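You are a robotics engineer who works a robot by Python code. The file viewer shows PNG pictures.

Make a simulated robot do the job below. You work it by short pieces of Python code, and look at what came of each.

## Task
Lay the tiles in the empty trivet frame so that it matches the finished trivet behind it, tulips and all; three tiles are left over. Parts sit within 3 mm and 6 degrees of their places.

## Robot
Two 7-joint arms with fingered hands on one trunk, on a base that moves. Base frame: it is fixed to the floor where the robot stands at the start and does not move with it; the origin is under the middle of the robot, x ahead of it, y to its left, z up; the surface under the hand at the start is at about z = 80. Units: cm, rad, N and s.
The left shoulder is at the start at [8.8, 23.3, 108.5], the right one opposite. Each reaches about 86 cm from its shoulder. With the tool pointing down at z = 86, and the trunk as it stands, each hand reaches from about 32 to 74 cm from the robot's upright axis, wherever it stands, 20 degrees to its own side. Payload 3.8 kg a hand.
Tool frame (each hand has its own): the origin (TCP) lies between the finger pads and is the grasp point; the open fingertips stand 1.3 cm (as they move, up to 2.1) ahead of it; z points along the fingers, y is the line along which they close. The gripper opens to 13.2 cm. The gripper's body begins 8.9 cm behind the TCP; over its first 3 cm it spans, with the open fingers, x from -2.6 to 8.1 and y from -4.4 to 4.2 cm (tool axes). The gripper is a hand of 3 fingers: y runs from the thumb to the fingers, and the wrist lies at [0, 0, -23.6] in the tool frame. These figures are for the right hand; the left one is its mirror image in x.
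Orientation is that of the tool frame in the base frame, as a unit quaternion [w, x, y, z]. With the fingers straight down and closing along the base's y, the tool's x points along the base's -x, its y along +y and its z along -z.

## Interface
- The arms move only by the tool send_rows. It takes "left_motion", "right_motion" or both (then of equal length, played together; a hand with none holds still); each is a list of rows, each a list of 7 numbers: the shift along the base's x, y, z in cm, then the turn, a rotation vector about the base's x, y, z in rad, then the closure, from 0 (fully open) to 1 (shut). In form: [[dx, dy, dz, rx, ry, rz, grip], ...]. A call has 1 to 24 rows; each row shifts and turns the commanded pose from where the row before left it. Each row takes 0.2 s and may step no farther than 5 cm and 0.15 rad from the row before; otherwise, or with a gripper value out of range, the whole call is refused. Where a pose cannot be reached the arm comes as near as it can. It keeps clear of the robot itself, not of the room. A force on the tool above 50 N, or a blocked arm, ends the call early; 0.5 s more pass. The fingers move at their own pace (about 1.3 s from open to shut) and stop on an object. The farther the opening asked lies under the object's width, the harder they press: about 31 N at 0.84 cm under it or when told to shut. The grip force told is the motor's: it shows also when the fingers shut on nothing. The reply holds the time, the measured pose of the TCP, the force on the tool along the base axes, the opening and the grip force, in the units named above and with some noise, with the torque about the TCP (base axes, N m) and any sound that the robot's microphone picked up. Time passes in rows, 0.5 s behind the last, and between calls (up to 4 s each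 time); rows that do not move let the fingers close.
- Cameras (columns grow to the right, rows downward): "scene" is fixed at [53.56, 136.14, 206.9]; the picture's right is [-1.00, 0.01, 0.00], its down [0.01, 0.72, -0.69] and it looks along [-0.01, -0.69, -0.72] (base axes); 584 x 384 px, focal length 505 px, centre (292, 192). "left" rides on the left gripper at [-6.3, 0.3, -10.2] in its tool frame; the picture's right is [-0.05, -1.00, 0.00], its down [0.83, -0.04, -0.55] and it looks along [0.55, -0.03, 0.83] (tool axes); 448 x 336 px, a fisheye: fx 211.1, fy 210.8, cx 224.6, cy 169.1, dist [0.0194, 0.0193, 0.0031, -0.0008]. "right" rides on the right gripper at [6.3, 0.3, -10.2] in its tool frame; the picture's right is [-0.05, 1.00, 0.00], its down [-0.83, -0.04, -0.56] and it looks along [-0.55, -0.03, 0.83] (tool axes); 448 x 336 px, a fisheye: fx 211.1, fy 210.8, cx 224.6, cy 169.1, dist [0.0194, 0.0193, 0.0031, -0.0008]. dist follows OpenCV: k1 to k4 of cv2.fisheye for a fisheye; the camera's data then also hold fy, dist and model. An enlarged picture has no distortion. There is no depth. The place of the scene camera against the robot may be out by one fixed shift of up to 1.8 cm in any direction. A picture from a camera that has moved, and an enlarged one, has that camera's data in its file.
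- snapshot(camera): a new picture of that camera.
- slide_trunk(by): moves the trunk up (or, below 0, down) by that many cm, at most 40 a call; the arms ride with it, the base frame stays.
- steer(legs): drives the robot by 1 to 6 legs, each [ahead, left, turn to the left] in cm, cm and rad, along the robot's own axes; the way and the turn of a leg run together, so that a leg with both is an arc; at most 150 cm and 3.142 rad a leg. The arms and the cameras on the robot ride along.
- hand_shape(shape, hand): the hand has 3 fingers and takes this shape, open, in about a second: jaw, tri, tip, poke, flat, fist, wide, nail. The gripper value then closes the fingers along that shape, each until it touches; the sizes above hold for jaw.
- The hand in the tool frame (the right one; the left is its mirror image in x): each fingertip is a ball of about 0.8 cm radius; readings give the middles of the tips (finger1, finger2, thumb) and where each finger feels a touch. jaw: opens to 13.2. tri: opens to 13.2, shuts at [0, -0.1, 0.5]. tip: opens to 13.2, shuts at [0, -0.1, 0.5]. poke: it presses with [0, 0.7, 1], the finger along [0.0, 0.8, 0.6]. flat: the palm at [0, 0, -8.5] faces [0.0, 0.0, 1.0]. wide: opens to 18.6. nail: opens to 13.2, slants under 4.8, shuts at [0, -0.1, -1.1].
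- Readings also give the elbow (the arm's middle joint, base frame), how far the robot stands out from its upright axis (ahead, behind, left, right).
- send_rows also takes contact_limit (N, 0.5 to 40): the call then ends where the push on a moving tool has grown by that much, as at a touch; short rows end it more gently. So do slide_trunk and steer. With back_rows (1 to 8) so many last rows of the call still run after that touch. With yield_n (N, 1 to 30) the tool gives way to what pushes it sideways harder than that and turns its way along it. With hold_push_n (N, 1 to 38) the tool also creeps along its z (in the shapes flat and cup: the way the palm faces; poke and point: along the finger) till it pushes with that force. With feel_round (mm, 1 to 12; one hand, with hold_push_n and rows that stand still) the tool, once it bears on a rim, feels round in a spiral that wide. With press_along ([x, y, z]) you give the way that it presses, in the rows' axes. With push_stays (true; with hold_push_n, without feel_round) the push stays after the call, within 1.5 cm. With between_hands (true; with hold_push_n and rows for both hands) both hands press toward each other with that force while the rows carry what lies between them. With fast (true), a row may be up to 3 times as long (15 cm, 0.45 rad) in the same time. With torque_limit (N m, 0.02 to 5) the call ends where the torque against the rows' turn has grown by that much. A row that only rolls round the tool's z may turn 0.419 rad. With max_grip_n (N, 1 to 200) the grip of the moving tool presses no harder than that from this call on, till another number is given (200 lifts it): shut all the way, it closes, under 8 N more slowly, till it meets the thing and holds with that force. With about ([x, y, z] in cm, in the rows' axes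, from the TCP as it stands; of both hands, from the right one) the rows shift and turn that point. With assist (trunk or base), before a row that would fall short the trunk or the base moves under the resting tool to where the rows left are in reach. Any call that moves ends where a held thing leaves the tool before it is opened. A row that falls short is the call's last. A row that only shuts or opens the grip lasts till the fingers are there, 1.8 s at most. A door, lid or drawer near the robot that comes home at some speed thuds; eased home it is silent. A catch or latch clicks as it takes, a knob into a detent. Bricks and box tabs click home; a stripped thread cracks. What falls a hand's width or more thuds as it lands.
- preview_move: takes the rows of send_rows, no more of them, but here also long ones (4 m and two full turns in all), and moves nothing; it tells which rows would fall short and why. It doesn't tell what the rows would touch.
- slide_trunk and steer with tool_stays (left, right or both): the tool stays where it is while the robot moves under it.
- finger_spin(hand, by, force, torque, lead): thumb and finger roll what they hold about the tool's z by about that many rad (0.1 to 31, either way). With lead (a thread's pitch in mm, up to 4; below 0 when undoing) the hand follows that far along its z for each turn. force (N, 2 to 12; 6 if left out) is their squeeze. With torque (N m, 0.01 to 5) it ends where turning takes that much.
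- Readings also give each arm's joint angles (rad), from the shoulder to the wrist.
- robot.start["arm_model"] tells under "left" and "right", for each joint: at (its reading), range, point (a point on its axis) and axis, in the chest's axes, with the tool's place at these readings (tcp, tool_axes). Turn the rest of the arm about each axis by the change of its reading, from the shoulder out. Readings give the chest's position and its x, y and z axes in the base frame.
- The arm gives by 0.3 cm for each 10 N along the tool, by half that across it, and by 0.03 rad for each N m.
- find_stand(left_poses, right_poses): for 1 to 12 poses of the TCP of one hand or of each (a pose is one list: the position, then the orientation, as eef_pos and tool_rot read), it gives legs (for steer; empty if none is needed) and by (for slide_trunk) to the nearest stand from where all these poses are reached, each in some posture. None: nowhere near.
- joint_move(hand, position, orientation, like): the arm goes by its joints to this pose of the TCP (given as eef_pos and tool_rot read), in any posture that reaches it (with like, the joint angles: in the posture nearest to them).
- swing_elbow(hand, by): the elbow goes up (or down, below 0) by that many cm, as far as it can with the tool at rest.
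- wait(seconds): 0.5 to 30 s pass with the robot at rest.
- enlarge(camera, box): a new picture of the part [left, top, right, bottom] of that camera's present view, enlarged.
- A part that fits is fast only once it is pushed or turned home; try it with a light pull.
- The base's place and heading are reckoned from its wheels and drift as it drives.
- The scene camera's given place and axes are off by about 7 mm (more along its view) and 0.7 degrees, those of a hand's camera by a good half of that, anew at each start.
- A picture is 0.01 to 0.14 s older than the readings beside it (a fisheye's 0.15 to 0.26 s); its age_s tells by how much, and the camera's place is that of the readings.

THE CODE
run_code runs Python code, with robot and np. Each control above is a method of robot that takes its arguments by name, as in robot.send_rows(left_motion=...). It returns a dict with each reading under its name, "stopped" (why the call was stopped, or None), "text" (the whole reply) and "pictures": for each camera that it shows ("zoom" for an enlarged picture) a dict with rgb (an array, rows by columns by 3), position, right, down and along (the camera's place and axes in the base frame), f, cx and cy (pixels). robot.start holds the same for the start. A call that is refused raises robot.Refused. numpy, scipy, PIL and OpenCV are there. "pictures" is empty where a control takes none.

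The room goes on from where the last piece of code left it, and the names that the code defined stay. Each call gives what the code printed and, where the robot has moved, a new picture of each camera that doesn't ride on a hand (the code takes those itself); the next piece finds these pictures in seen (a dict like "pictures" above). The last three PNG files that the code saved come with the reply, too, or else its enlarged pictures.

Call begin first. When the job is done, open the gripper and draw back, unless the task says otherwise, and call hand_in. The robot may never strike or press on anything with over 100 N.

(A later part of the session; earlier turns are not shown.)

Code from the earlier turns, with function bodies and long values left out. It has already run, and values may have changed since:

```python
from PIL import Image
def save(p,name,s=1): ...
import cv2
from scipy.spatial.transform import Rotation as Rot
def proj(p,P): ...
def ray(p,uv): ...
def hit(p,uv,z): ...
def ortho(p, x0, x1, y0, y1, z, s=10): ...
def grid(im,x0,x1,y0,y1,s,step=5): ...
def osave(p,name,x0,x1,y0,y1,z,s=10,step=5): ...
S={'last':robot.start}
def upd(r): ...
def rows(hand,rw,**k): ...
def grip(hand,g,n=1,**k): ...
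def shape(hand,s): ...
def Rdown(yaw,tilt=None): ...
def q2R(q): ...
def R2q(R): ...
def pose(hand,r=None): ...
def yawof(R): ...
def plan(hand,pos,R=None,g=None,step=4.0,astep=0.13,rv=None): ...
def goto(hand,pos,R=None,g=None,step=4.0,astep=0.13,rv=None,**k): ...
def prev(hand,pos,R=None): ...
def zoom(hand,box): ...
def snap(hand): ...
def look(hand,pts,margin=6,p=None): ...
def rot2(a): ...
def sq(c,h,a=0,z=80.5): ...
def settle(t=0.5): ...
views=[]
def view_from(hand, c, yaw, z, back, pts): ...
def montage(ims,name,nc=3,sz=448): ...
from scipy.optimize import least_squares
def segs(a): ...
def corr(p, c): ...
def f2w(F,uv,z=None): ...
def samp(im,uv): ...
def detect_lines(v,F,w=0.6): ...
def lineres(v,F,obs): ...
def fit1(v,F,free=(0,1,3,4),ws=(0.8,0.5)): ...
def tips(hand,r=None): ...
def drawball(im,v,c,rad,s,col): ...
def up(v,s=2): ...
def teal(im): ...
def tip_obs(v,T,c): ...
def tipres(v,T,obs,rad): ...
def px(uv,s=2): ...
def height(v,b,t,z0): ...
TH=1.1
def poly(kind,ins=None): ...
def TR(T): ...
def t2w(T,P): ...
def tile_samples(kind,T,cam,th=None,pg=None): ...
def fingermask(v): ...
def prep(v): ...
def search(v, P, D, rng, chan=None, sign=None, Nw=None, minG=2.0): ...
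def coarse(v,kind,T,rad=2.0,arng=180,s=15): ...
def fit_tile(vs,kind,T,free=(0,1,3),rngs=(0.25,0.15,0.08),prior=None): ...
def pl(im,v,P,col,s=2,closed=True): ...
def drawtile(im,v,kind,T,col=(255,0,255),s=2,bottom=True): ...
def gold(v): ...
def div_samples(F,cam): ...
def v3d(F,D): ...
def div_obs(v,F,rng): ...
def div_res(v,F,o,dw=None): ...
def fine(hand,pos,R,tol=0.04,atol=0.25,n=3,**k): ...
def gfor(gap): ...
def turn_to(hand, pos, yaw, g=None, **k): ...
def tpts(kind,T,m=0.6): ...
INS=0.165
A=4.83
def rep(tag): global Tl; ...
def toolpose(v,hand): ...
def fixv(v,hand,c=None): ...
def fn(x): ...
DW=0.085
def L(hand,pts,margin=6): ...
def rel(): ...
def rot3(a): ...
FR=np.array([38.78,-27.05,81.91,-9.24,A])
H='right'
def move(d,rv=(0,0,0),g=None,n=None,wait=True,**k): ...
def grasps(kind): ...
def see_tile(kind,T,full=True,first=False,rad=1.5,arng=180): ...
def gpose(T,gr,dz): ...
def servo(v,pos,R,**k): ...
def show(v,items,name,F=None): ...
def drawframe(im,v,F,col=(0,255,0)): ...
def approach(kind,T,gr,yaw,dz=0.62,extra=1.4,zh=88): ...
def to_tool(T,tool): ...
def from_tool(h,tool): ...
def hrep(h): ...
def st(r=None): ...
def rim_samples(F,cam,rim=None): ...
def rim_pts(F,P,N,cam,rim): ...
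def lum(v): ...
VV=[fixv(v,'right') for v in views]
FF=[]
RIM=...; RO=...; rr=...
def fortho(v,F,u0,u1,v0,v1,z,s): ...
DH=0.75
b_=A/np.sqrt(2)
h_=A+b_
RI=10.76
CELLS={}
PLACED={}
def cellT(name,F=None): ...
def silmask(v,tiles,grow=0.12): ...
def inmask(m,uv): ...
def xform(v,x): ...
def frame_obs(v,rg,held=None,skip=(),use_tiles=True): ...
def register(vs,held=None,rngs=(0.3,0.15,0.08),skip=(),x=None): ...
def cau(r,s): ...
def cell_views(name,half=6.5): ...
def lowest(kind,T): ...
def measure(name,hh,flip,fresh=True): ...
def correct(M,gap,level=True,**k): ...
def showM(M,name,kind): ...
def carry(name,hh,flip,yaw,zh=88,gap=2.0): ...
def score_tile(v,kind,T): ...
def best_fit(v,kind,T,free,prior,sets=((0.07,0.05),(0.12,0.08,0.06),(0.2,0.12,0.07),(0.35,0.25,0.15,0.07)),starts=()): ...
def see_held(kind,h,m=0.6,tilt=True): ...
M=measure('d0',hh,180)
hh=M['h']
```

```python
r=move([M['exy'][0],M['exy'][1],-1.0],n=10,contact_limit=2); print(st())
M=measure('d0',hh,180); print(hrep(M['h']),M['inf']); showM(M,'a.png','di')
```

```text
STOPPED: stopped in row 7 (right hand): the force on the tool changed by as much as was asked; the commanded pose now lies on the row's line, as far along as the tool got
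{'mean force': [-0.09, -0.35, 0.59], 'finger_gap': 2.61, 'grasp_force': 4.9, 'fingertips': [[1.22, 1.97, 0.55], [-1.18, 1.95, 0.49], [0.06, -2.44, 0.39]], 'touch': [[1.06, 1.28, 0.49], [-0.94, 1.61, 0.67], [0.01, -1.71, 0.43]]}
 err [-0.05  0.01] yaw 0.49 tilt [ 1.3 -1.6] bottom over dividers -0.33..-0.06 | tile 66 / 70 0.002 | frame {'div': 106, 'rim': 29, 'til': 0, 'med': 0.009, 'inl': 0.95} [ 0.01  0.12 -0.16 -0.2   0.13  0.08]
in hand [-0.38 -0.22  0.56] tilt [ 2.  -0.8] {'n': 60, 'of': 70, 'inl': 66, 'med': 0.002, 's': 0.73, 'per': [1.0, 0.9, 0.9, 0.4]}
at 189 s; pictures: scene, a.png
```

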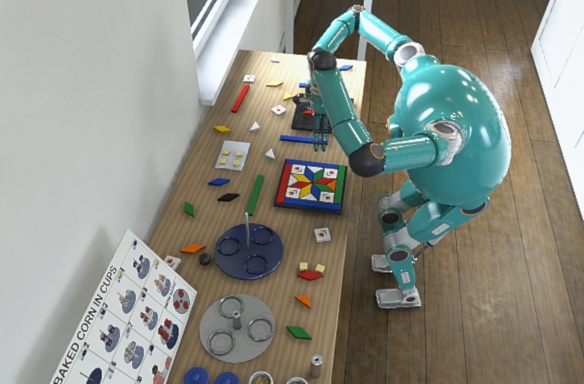

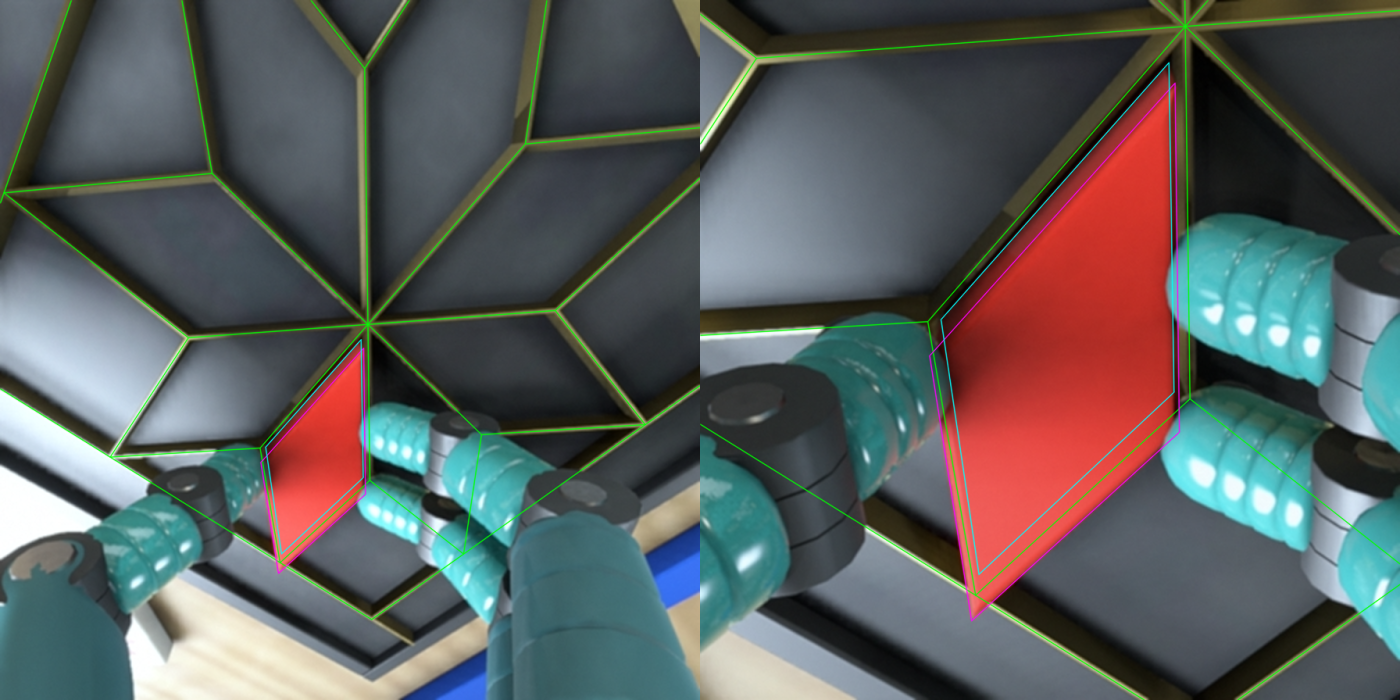

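```python
def check(name,flip=0,fn='a.png',store=True):
    kind=CELLS[name][0]; old=PLACED.pop(name,None); C=cellT(name)
    v=L(H,tpts(kind,C,0.8)); vs=cell_views(name); x,fi=register(vs,None,skip=(name,)); v=xform(v,x)
    def tf(T,free,rgs):
        T=np.array(T); free=list(free); T0=T.copy()
        for rg in rgs:
            P,D,W,N=tile_samples(kind,T,v['position']); k=P[:,2]>-0.5; P,D,W=P[k],D[k],W[k]
            e,n,sc,ok=search(v,t2w(T,P),D@TR(T).T,rg)
            def fn_(x):
                T2=T.copy(); T2[free]=x; return np.r_[cau((((proj(v,t2w(T2,P))-e)*n).sum(1)/sc*W)[ok],0.02),(T2-T0)*[0,0,0.03,0,0.004,0.004]]
            T[free]=least_squares(fn_,T[free]).x
        r=((proj(v,t2w(T,P))-e)*n).sum(1)/sc; return float((np.exp(-0.5*(r/0.015)**2)*ok).mean()),T
    s,T=max([tf(C,(0,1,3),rg) for rg in((0.08,0.05),(0.15,0.08,0.05),(0.25,0.12,0.05))],key=lambda a:a[0])
    s6,T6=tf(T,range(6),(0.12,0.08,0.05))
    off=np.r_[(T[:2]-C[:2])@rot2(FR[3]),T[3]-C[3]]
    print(name,'flat fit: off',off.round(2),'score %.2f'%s,'| free fit: dz %.2f'%(T6[2]-C[2]),'tilt',T6[4:].round(1),'score %.2f'%s6,'| frame',fi,x.round(2))
    if store: PLACED[name]=off
    a=up(v); b=up(v); drawframe(b,v,FR); drawtile(b,v,kind,T,bottom=False); montage([a,b],fn,2,700)
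    return T,T6,v
def release(width,extra=0.7,up_=3.0):
    r=grip(H,gfor(width+extra)); settle(.5); print(st())
    move([0,0,0.6],n=2,wait=False); r=move([0,0,up_-0.6],g=gfor(width+extra+2.5),n=3)
    return r
release(3.09)
T,T6,v=check('d0')
```

```text
{'mean force': [-0.03, 0.17, 0.08], 'finger_gap': 3.78, 'grasp_force': 0.1, 'fingertips': [[1.22, 2.66, 0.62], [-1.22, 2.57, 0.52], [0.0, -2.78, 0.39]]}
d0 flat fit: off [ 0.15  0.08 -0.54] score 0.76 | free fit: dz 0.30 tilt [ 3.8 -2.7] score 0.76 | frame {'div': 118, 'rim': 30, 'til': 0, 'med': 0.01, 'inl': 0.93} [-0.05  0.05 -0.1  -0.24  0.16  0.1 ]
at 193 s; pictures: scene, a.png
```

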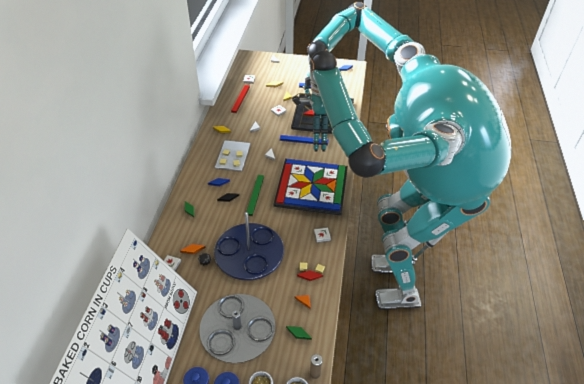

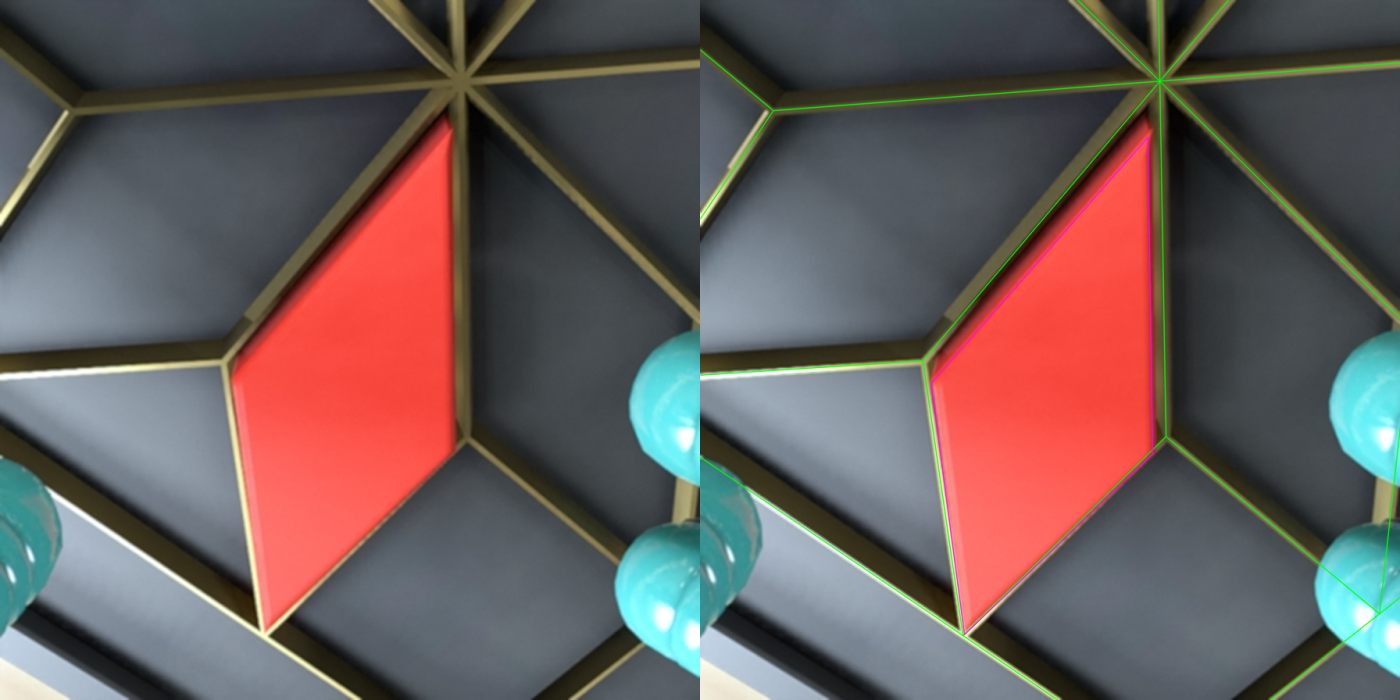

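```python
def stereo_fit(name,vs,free=range(6)):
    kind=CELLS[name][0]; k,c,uv,a=CELLS[name]; C=np.r_[f2w(FR,uv,FR[2]-DH+TH),FR[3]+a,0,0]; T=C.copy(); free=list(free)
    for rg in (0.2,0.12,0.07,0.05):
        O=[]
        for v in vs:
            P,D,W,N=tile_samples(kind,T,v['position']); k=P[:,2]>-0.5; P,D,W=P[k],D[k],W[k]
            e,n,sc,ok=search(v,t2w(T,P),D@TR(T).T,rg); O.append((v,P[ok],e[ok],n[ok],(W/sc)[ok]))
        def fn_(x):
            T2=T.copy(); T2[free]=x; return np.concatenate([cau(((proj(v,t2w(T2,P))-e)*n).sum(1)*w,max(0.02,rg/4)) for v,P,e,n,w in O]+[(T2-C)*[0,0,0.01,0,0.001,0.001]])
        s=least_squares(fn_,T[free]); T[free]=s.x
    off=np.r_[(T[:2]-C[:2])@rot2(FR[3]),T[3]-C[3]]
    return T,off,T[2]-C[2],float(np.median(np.abs(s.fun))),len(s.fun)
SV=[v]; c=cellT('d0')
for yw in (-54,-144):
    turn_to(H,[c[0],c[1],86],yw,g=0.3); settle(.6)
    vv=L(H,tpts('di',c,0.8)); x,fi=register(cell_views('d0'),None,skip=('d0',)); SV.append(xform(vv,x)); print(x.round(2),fi)
T,off,dz,med,n=stereo_fit('d0',SV); print(off.round(2),round(dz,2),T[4:].round(1),med,n)
montage([drawtile(up(q),q,'di',T,bottom=False) for q in SV[1:]],'a.png',2,700)
```

```text
[ 0.03  0.08  0.   -0.03  0.06  0.02] {'div': 126, 'rim': 45, 'til': 0, 'med': 0.013, 'inl': 0.95}
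[ 0.07 -0.02 -0.06  0.09 -0.08 -0.06] {'div': 143, 'rim': 44, 'til': 0, 'med': 0.014, 'inl': 0.98}
[ 0.   -0.07 -0.07] 0.38 [4.7 0.5] 0.01015793297917058 146
at 201 s; pictures: scene, a.png
```

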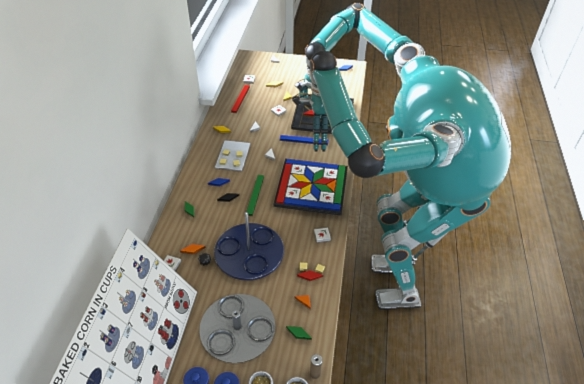

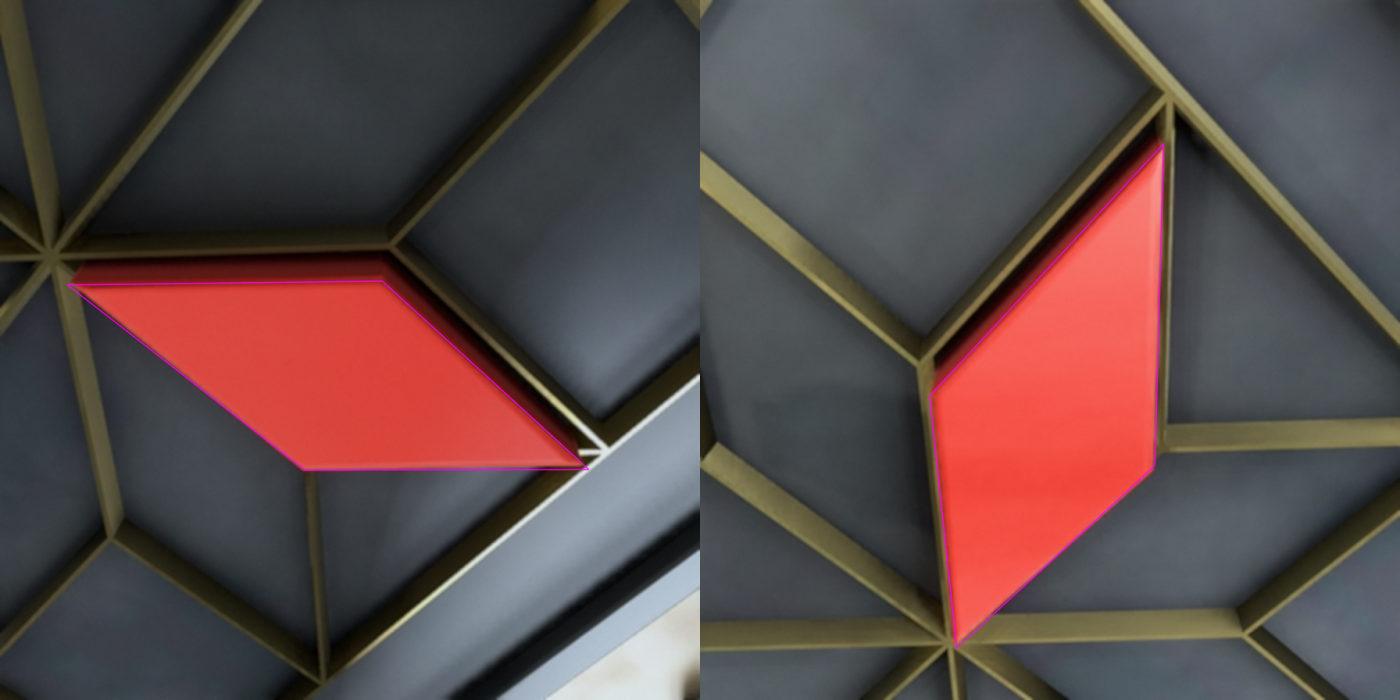

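```python
P=f2w(FR,np.array([RI,-h_]))
turn_to(H,[P[0]-3,P[1]+0.2,88],-9.2,g=0.2); goto(H,[P[0]-3,P[1]+0.2,85],Rdown(-9.2)); settle(.6)
va=L(H,sq(P-np.array([1,0,0]),1.2,0,81.6),0); save(va,'a.png',2); print(va['f'],va['position'],P)
c=cellT('d0')
turn_to(H,[c[0]-2,c[1]-9,88],80.8); goto(H,[c[0]-2,c[1]-9,84.5],Rdown(80.8)); settle(.6)
vb=L(H,tpts('di',c,0.4),0); save(vb,'b.png',2)
goto(H,[c[0]-2,c[1]-9,88])
turn_to(H,[c[0]+1,c[1]+9,88],-99.2); goto(H,[c[0]+1,c[1]+9,84.5],Rdown(-99.2)); settle(.6)
vc=L(H,tpts('di',c,0.4),0); save(vc,'c.png',2)
```

```text
1671.3 [ 39.07129936 -35.42415814  95.23926434] [ 48.07642818 -36.91607418  81.91      ]
goto err [ 0.14 -0.27 -0.05] 0.42
at 220 s; pictures: scene, a.png, b.png, c.png
```

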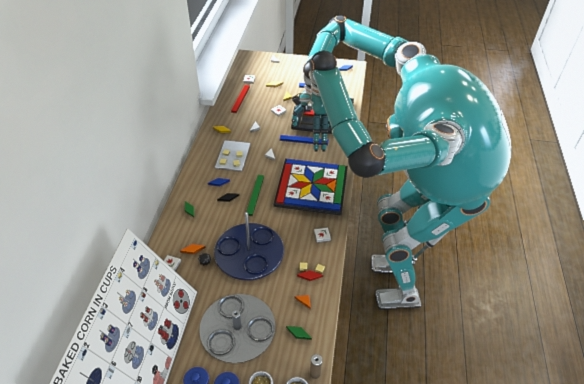

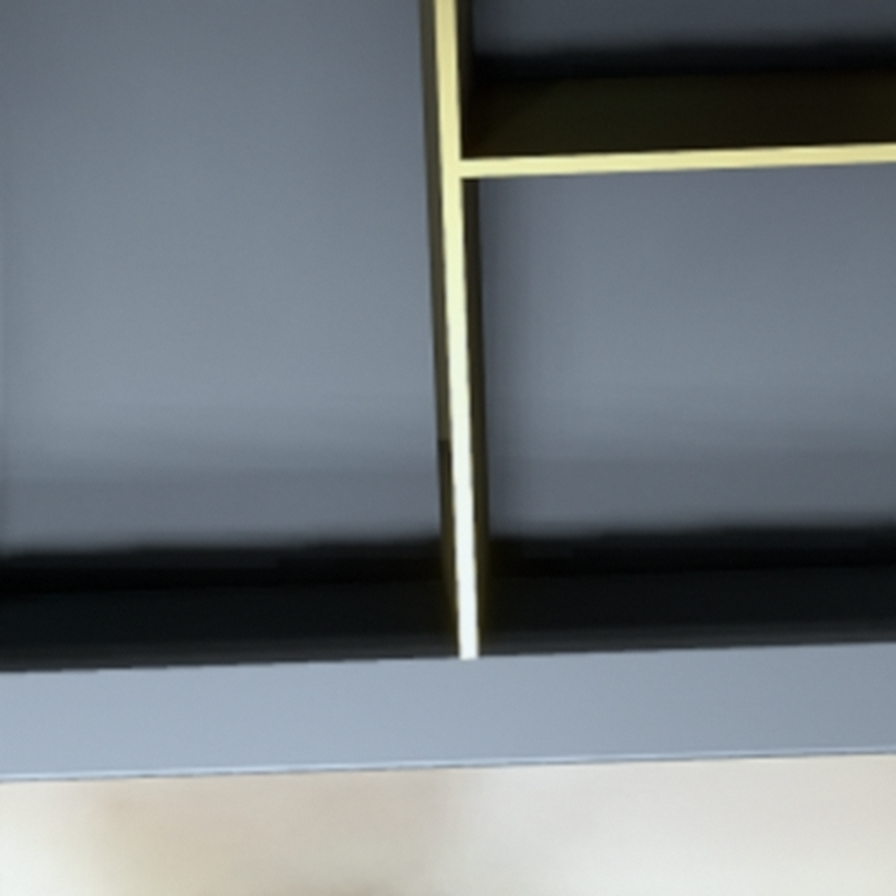

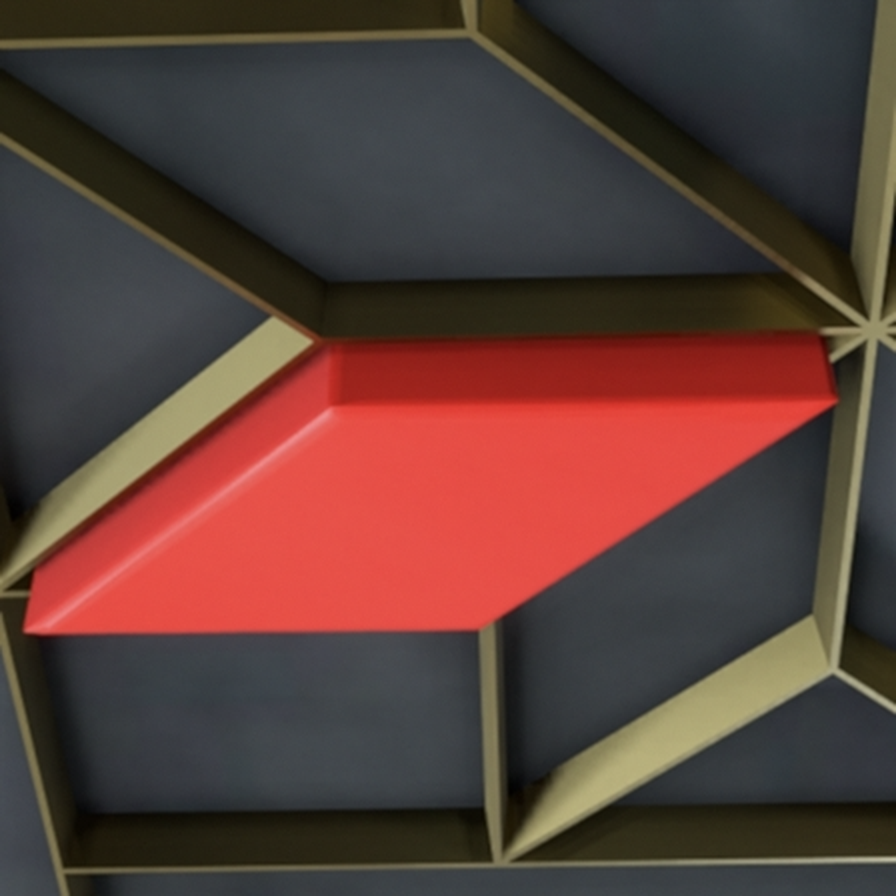

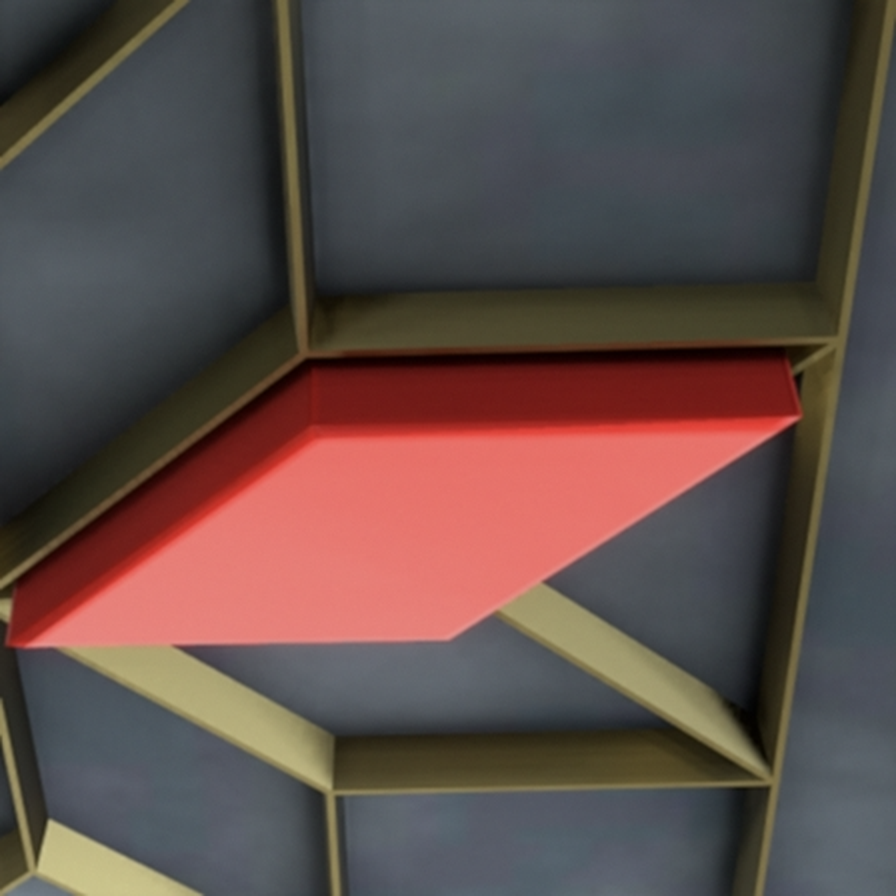

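```python
def drop(v,t,b,z0):
    Tp=hit(v,px(t),z0); zs=np.linspace(z0-2,z0+2,401); e=[np.linalg.norm(hit(v,px(b),z)[:2]-Tp[:2]) for z in zs]; return round(zs[np.argmin(e)]-z0,2)
print('divider base',drop(vb,(318,341),(325,281),81.91),drop(vb,(500,862),(490,808),81.91),drop(vc,(305,353),(310,296),81.91),drop(vc,(333,793),(335,738),81.91))
print('tile top',drop(vb,(330,345),(332,408),81.91),drop(vc,(315,362),(315,432),81.91))
goto(H,[c[0]+1,c[1]+9,92]); 
# lift the left hand out of the way, to the left
r=rows('left',plan('left',[35,38,112],step=3)); print(r['left_eef_pos'])
turn_to(H,[44,-8,92],80.8); goto(H,[44,-6,85.5],Rdown(80.8)); settle(.6)
vd=L(H,sq([46,3.5],4.5,0,82),0); save(vd,'a.png',2)
ve=L(H,sq([45,11],12,0,82),0); save(ve,'b.png',2)
```

```text
divider base -0.73 -0.63 -0.71 -0.66
tile top 0.71 0.82
[35.73, 36.31, 111.71]
at 231 s; pictures: scene, a.png, b.png
```

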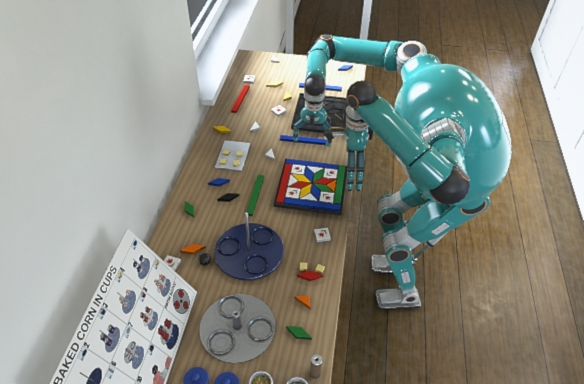

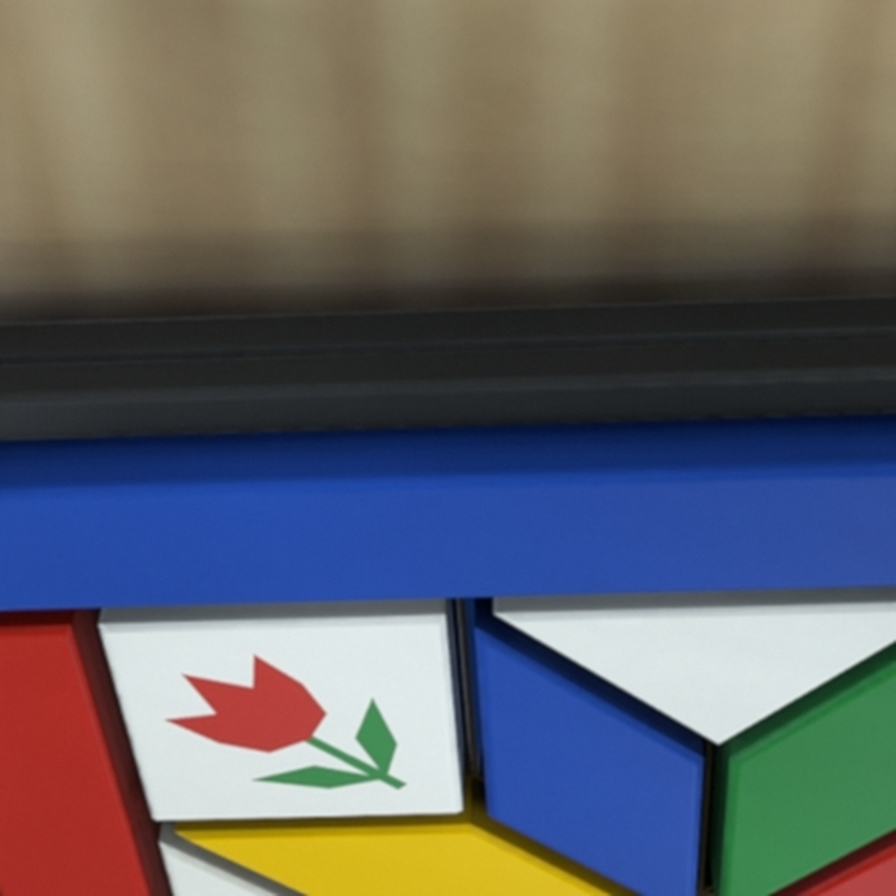

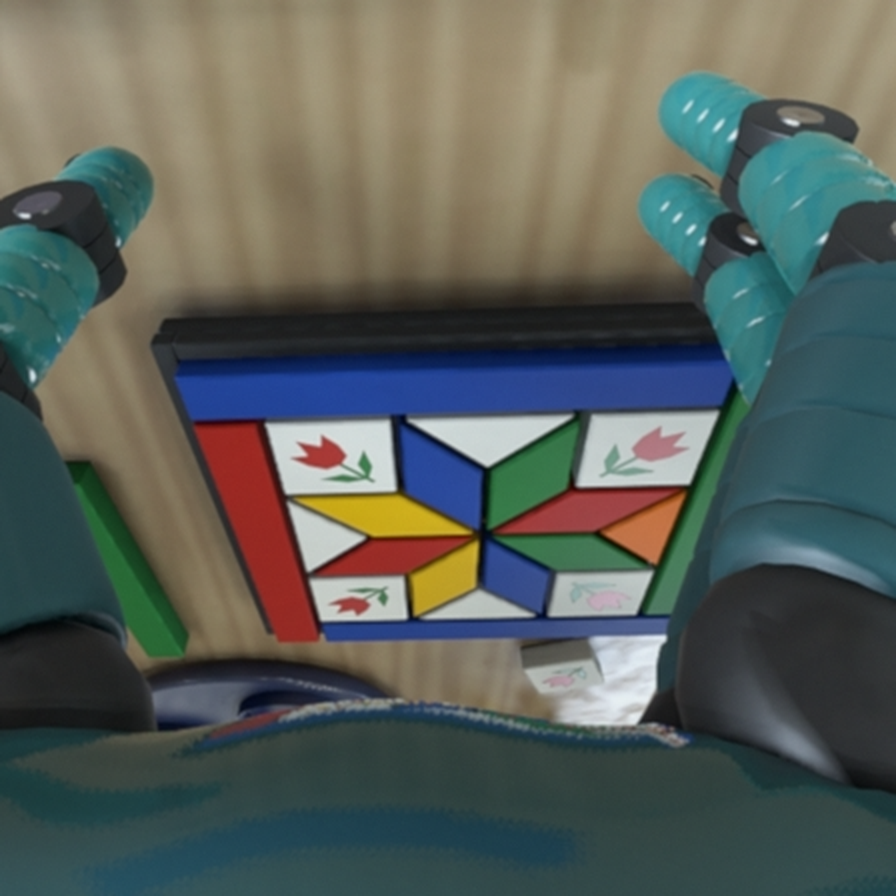

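```python
print('finished bar over rim',drop(vd,(450,428),(450,478),81.91))
print('left',S['last']['left_joint angles'],S['last']['left_eef_pos'])
goto(H,[44,-6,91]); c=cellT('d0')
turn_to(H,[c[0],c[1],90],13.3,g=0.97); goto(H,[c[0],c[1],85],Rdown(13.3)); r=settle(.6); print(st())
r=move([0,0,-2],n=16,contact_limit=1.5); print(r['right_eef_pos'],st())
for i in range(4):
    r=move([0,0,-0.15],n=1,contact_limit=8); print(pose(H)[0],st())
    if S['last']['right_mean force'][2]>8: break
save(L(H,tpts('di',c,0.8)),'a.png',2)
move([0,0,3],n=3)
turn_to(H,[c[0]-2,c[1]-9,88],80.8,g=0.2); goto(H,[c[0]-2,c[1]-9,84.5],Rdown(80.8)); settle(.6)
vb2=L(H,tpts('di',c,0.4),0); save(vb2,'b.png',2)
```

```text
finished bar over rim 0.78
left [2.974, 1.834, -1.855, 1.95, -1.012, 2.002, -0.808] [35.75, 36.3, 111.71]
{'mean force': [0.05, 0.49, 0.19], 'finger_gap': 0.66, 'grasp_force': 3.0, 'fingertips': [[1.18, 0.88, 0.54], [-1.16, 0.97, 0.48], [0.01, -1.35, 0.37]]}
STOPPED: stopped in row 10 (right hand): the force on the tool changed by as much as was asked; the commanded pose now lies on the row's line, as far along as the tool got
[43.48, -26.14, 84.17] {'mean force': [0.09, -0.01, 0.3], 'finger_gap': 0.45, 'grasp_force': 0.0, 'fingertips': [[1.19, 1.03, 0.53], [-1.16, 1.06, 0.49], [0.06, -1.12, 0.43]], 'touch': [None, None, [-0.3, -1.27, 1.44]]}
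[ 43.49 -26.15  84.15] {'mean force': [0.12, -0.3, 2.45], 'finger_gap': 0.46, 'grasp_force': 0.1, 'fingertips': [[1.19, 1.03, 0.53], [-1.16, 1.06, 0.49], [0.06, -1.12, 0.43]], 'touch': [None, None, [-0.05, -1.3, 1.49]]}
[ 43.5  -26.17  84.12] {'mean force': [-0.25, -0.97, 6.56], 'finger_gap': 0.47, 'grasp_force': 0.1, 'fingertips': [[1.19, 1.03, 0.53], [-1.16, 1.06, 0.49], [0.06, -1.12, 0.43]], 'touch': [None, [-1.33, 0.89, 1.43], [-0.05, -1.23, 1.38]]}
[ 43.5  -26.13  84.14] {'mean force': [-1.16, -2.02, 9.66], 'finger_gap': 0.42, 'grasp_force': 0.1, 'fingertips': [[1.19, 1.03, 0.53], [-1.16, 1.06, 0.49], [0.06, -1.12, 0.43]], 'touch': [None, [-1.05, 0.9, 1.37], [0.13, -1.3, 1.46]]}
at 248 s; pictures: scene, a.png, b.png
```

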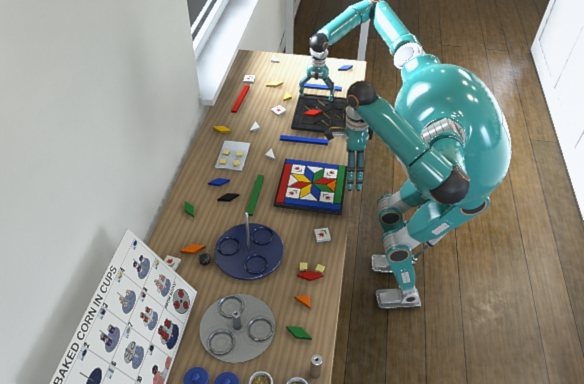

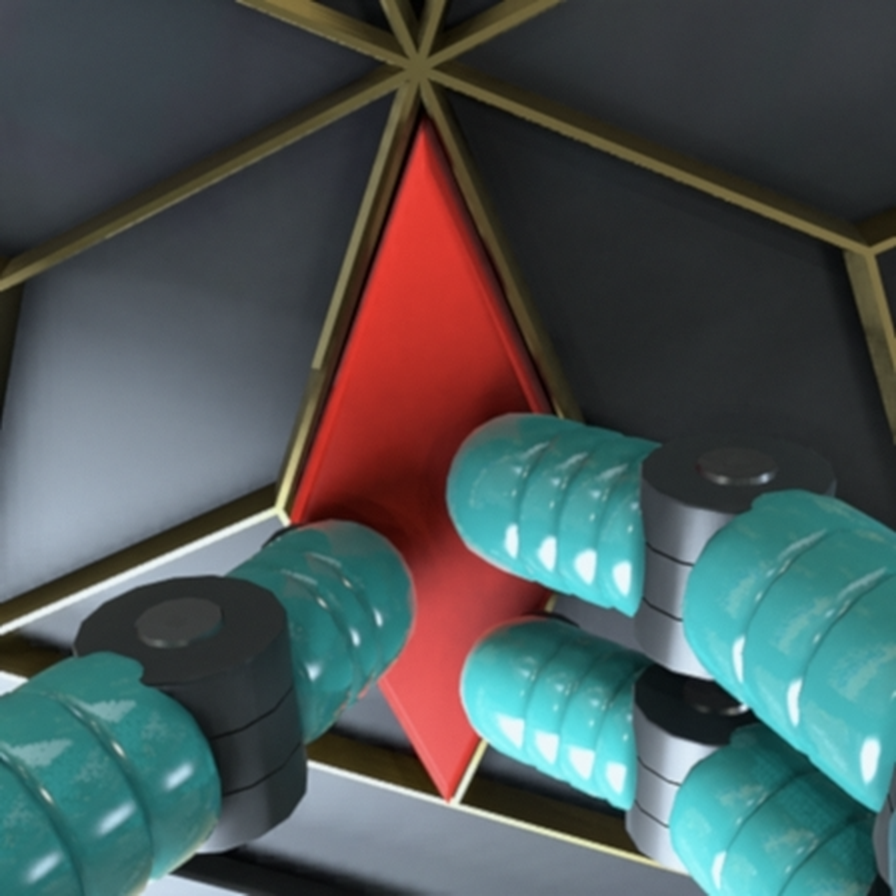

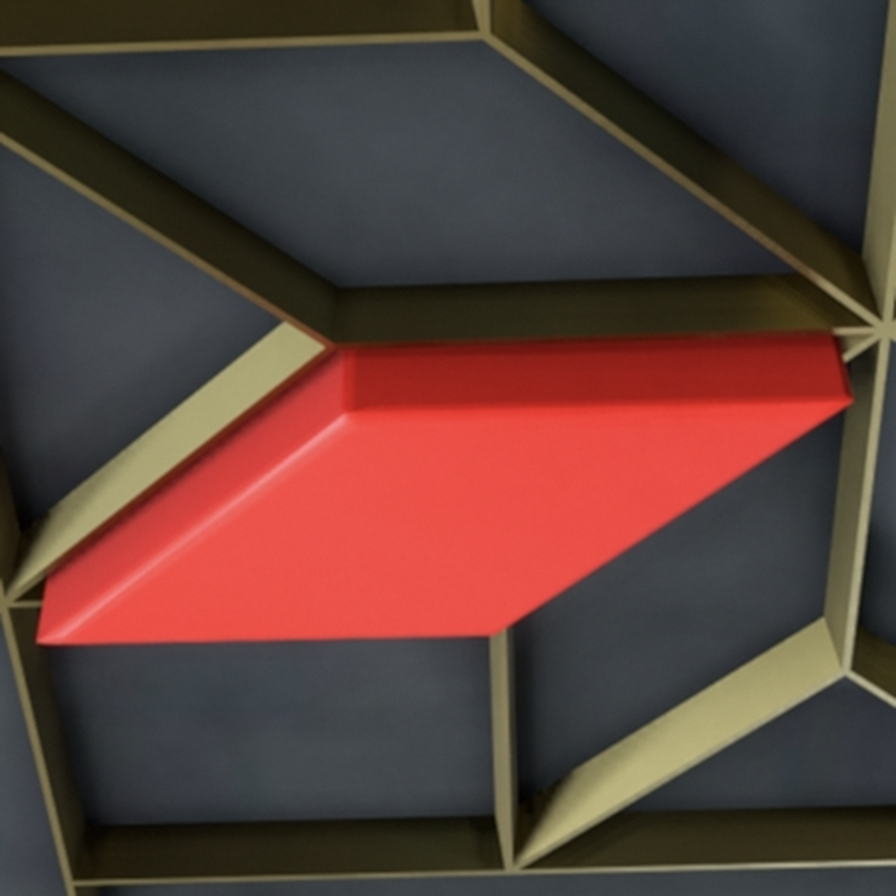

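```python
TH=1.12; ZT=80.05; DH=0.42; DW=0.07
def tile_samples(kind,T,cam,th=None,pg=None):
    th=TH if th is None else th
    pg=poly(kind) if pg is None else pg; cl=(np.asarray(cam)-T[:3])@TR(T); P=[];D=[];W=[];N=[]
    for i in range(len(pg)):
        a,b=pg[i],pg[(i+1)%len(pg)]; Ln=np.linalg.norm(b-a); d=(b-a)/Ln; n=np.array([d[1],-d[0]])
        m=int(min(30,max(6,Ln/0.3)))
        for t in np.linspace(0.3,Ln-0.3,m):
            q=a+d*t; s=(cl[:2]-q)@n/cl[2]
            if s<=0.0: 
                P.append([*q,-0.05] if s>-1 else [*(q-0.11*n),0.06]);D.append([*d,0]);W.append(1);N.append(i)
            else:
                P.append([*q,-th]);D.append([*d,0]);W.append(0.7);N.append(i)
                if s>0.15: P.append([*(q-0.008*n),-0.042]);D.append([*d,0]);W.append(0.6);N.append(i)
    return np.array(P),np.array(D),np.array(W),np.array(N)
PLACED.pop('d0'); T,off,dz,med,n=stereo_fit('d0',SV); print(off.round(2),round(dz,2),T[4:].round(1),med,n)
T,off,dz,med,n=stereo_fit('d0',SV,(0,1,2,3)); print(off.round(2),round(dz,2),T[4:].round(1),med,n); PLACED['d0']=off
T=coarse(vd,'sq',[50.8,5.5,82.6,0,0,0],rad=2); T,inf=best_fit(vd,'sq',T,(0,1,2,3),None); print('finished tulip',T.round(2),inf)
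def find(kind,xy,yaw=None,z=90,back=2.5,rad=2.0,fn='a.png'):
    yaw=S['yaw'] if yaw is None else yaw
    p0,_=pose(H)
    if p0[2]<z-.5: goto(H,[p0[0],p0[1],z],step=2)
    R=Rdown(yaw); turn_to(H,np.r_[xy,z]+R[:,0]*back,yaw,g=0.25); settle(.6)
    T,inf,v=see_tile(kind,[xy[0],xy[1],ZT+TH,0,0,0],first=True,full=False,rad=rad); print(T.round(2),inf); show(v,[(kind,T)],fn)
    print('grasp yaws',[round((T[3]+g[0]+180)%360-180,1) for g in grasps(kind)])
    return T
TD=find('di',[28.5,-61],-40,rad=3)
```

```text
[-0.01 -0.08 -0.03] 0.03 [ 5.4 -0.2] 0.011429685473822209 143
[ 0.03 -0.03 -0.03] 0.0 [0. 0.] 0.011822016145666938 152
finished tulip [49.47  7.23 82.59 80.74  0.    0.  ] {'n': 47, 'of': 75, 'inl': 47, 'med': 0.002, 's': 0.66, 'per': [0.1, 0.5, 1.0, 1.0]}
[ 27.   -61.35  81.17  23.35   0.     0.  ] {'n': 84, 'of': 84, 'inl': 53, 'med': 0.017}
grasp yaws [np.float64(45.9), np.float64(-134.1), np.float64(0.9), np.float64(-179.1)]
at 254 s; pictures: scene, a.png
```

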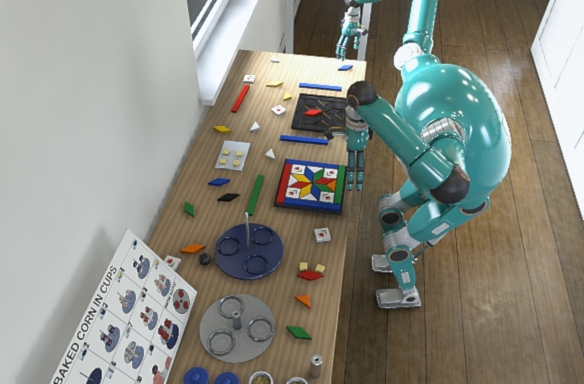

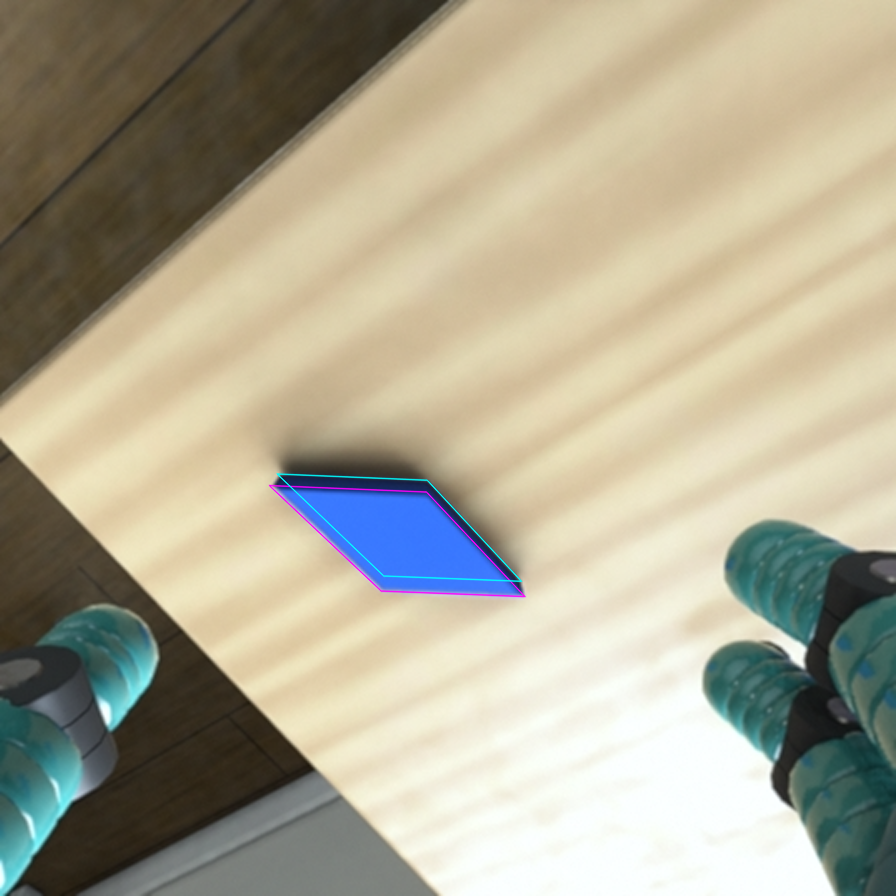

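```python
def see_tile(kind,T,full=True,first=False,rad=1.5,arng=180):
    T=np.array(T,float)
    v=L(H,tpts(kind,T,0.6) if not first else sq(T,np.abs(poly(kind)).max()+rad+.3,0,T[2]))
    if first: T=coarse(v,kind,T,rad=rad,arng=arng)
    T1,inf=best_fit(v,kind,T,(0,1,2,3) if full else (0,1,3),[0,0,0.05,0,0,0])
    return T1,inf,v
def do_pick(kind,T,gi,yaw,dz=0.85,force=5,extra=1.4,zh=88):
    gr=grasps(kind)[gi] if isinstance(gi,int) else gi
    y=T[3]+gr[0]; y+=360*round((yaw-y)/360); assert abs(y-yaw)<12,(y,yaw)
    T,v=approach(kind,T,gr,y,dz=dz,extra=extra,zh=zh)
    pos,R=gpose(T,gr,dz); p,Rc=v['tool']
    if np.linalg.norm(pos-p)>0.15:
        servo(v,pos,R,contact_limit=3); T,inf,v=see_tile(kind,T); pos,R=gpose(T,gr,dz); print('again err',(pos-v['tool'][0]).round(2))
    h0=to_tool(T,v['tool']); print(hrep(h0))
    grip(H,1.0,max_grip_n=force); settle(.8); print(st())
    h1=(h0[0]+[0,-0.15,0],h0[1])
    T,inf,v1_,h1=see_held(kind,h1); print('closed',hrep(h1),inf)
    move([0,0,1.5],n=4); print(st())
    T,inf,v,h2=see_held(kind,h1); print('lifted',hrep(h2),inf); show(v,[(kind,T)],'a.png')
    return h2
hh=do_pick('di',TD,2,0.9)
```

```text
hover [ 27.18 -61.24  81.1   23.12   0.     0.  ] {'n': 67, 'of': 70, 'inl': 70, 'med': 0.001, 's': 0.84, 'per': [1.0, 0.5, 1.0, 1.0]}
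down [ 27.1  -61.21  81.1   23.13   0.     0.  ] {'n': 67, 'of': 70, 'inl': 71, 'med': 0.001, 's': 0.84, 'per': [1.0, 0.5, 1.0, 1.0]} err [ 0.01 -0.04 -0.02] 0.0 tcp z 81.97
in hand [ 0.37 -0.09  0.87] tilt [-0.2 -0.3]
{'mean force': [-0.11, -0.62, 0.75], 'finger_gap': 2.52, 'grasp_force': 5.4, 'fingertips': [[1.27, 2.06, 0.41], [-1.24, 2.13, 0.52], [0.1, -1.88, 0.34]], 'touch': [[1.09, 1.53, 0.8], [-1.14, 1.53, 0.77], [0.05, -1.48, 0.92]]}
closed in hand [ 0.55 -0.2   0.85] tilt [-1.4 -2.6] {'n': 58, 'of': 70, 'inl': 61, 'med': 0.004, 's': 0.6, 'per': [0.1, 0.9, 0.6, 0.9]}
STOPPED: stopped in row 4 (right hand): the held thing left the tool; the commanded pose is now the measured one
{'mean force': [-0.22, -0.18, 0.78], 'finger_gap': 0.0, 'grasp_force': 5.1, 'fingertips': [[1.18, 1.5, 0.55], [-1.25, 0.71, 0.49], [0.03, -0.6, 0.38]]}
lifted in hand [ 0.46 -0.07  0.8 ] tilt [-1.4 -1.2] {'n': 40, 'of': 70, 'inl': 46, 'med': 0.003, 's': 0.46, 'per': [0.1, 0.9, 0.9, 0.0]}
at 264 s; pictures: scene, a.png
```

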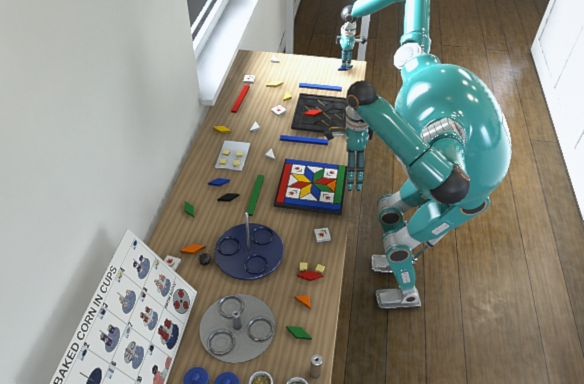

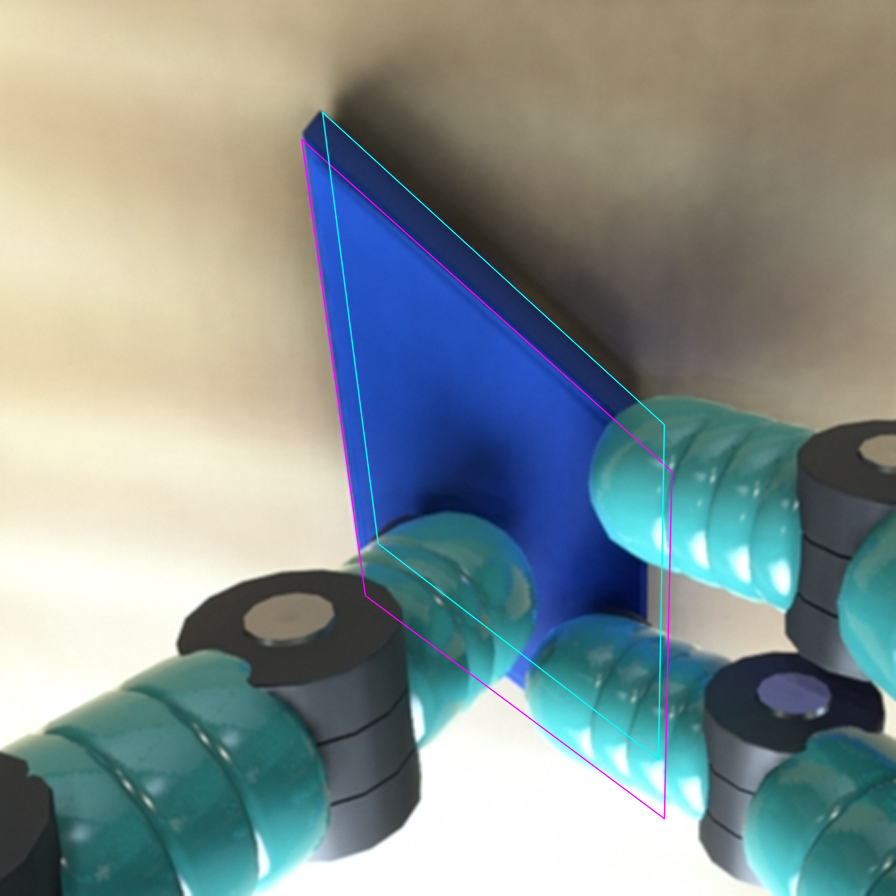

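```python
move([0,0,2],n=2)
TD=find('di',TD[:2],0.9,z=88,back=1)
hh=do_pick('di',TD,2,0.9,dz=0.66)
```

```text
[ 27.17 -61.29  81.17  23.37   0.     0.  ] {'n': 70, 'of': 70, 'inl': 60, 'med': 0.009, 's': 0.65, 'per': [0.9, 0.5, 1.0, 1.0]}
grasp yaws [np.float64(45.9), np.float64(-134.1), np.float64(0.9), np.float64(-179.1)]
hover [ 27.19 -61.3   81.01  23.51   0.     0.  ] {'n': 65, 'of': 70, 'inl': 71, 'med': 0.002, 's': 0.84, 'per': [1.0, 0.5, 1.0, 1.0]}
down [ 27.09 -61.41  81.18  23.38   0.     0.  ] {'n': 67, 'of': 70, 'inl': 70, 'med': 0.002, 's': 0.84, 'per': [1.0, 0.5, 1.0, 1.0]} err [ 0.01 -0.01 -0.03] -0.14 tcp z 81.87
in hand [ 0.37 -0.06  0.7 ] tilt [0.4 0.2]
{'mean force': [-0.11, -0.1, 0.61], 'finger_gap': 2.65, 'grasp_force': 4.5, 'fingertips': [[1.24, 2.13, 0.51], [-1.21, 2.12, 0.52], [-0.06, -2.22, 0.38]], 'touch': [[1.02, 1.41, 0.7], [-1.04, 1.51, 0.66], [-0.07, -1.51, 0.62]]}
closed in hand [ 0.33 -0.07  0.7 ] tilt [-1.6 -1.6] {'n': 61, 'of': 70, 'inl': 65, 'med': 0.003, 's': 0.73, 'per': [0.4, 0.9, 0.9, 1.0]}
{'mean force': [-0.05, 0.15, -0.4], 'finger_gap': 2.62, 'grasp_force': 4.7, 'fingertips': [[1.24, 2.13, 0.51], [-1.21, 2.12, 0.52], [-0.06, -2.22, 0.38]], 'touch': [[0.96, 1.51, 0.72], [-1.04, 1.49, 0.78], [0.0, -1.53, 0.68]]}
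lifted in hand [ 0.31 -0.07  0.74] tilt [-1.2 -1.5] {'n': 62, 'of': 70, 'inl': 68, 'med': 0.002, 's': 0.78, 'per': [0.6, 0.9, 0.9, 1.0]}
at 275 s; pictures: scene, a.png
```

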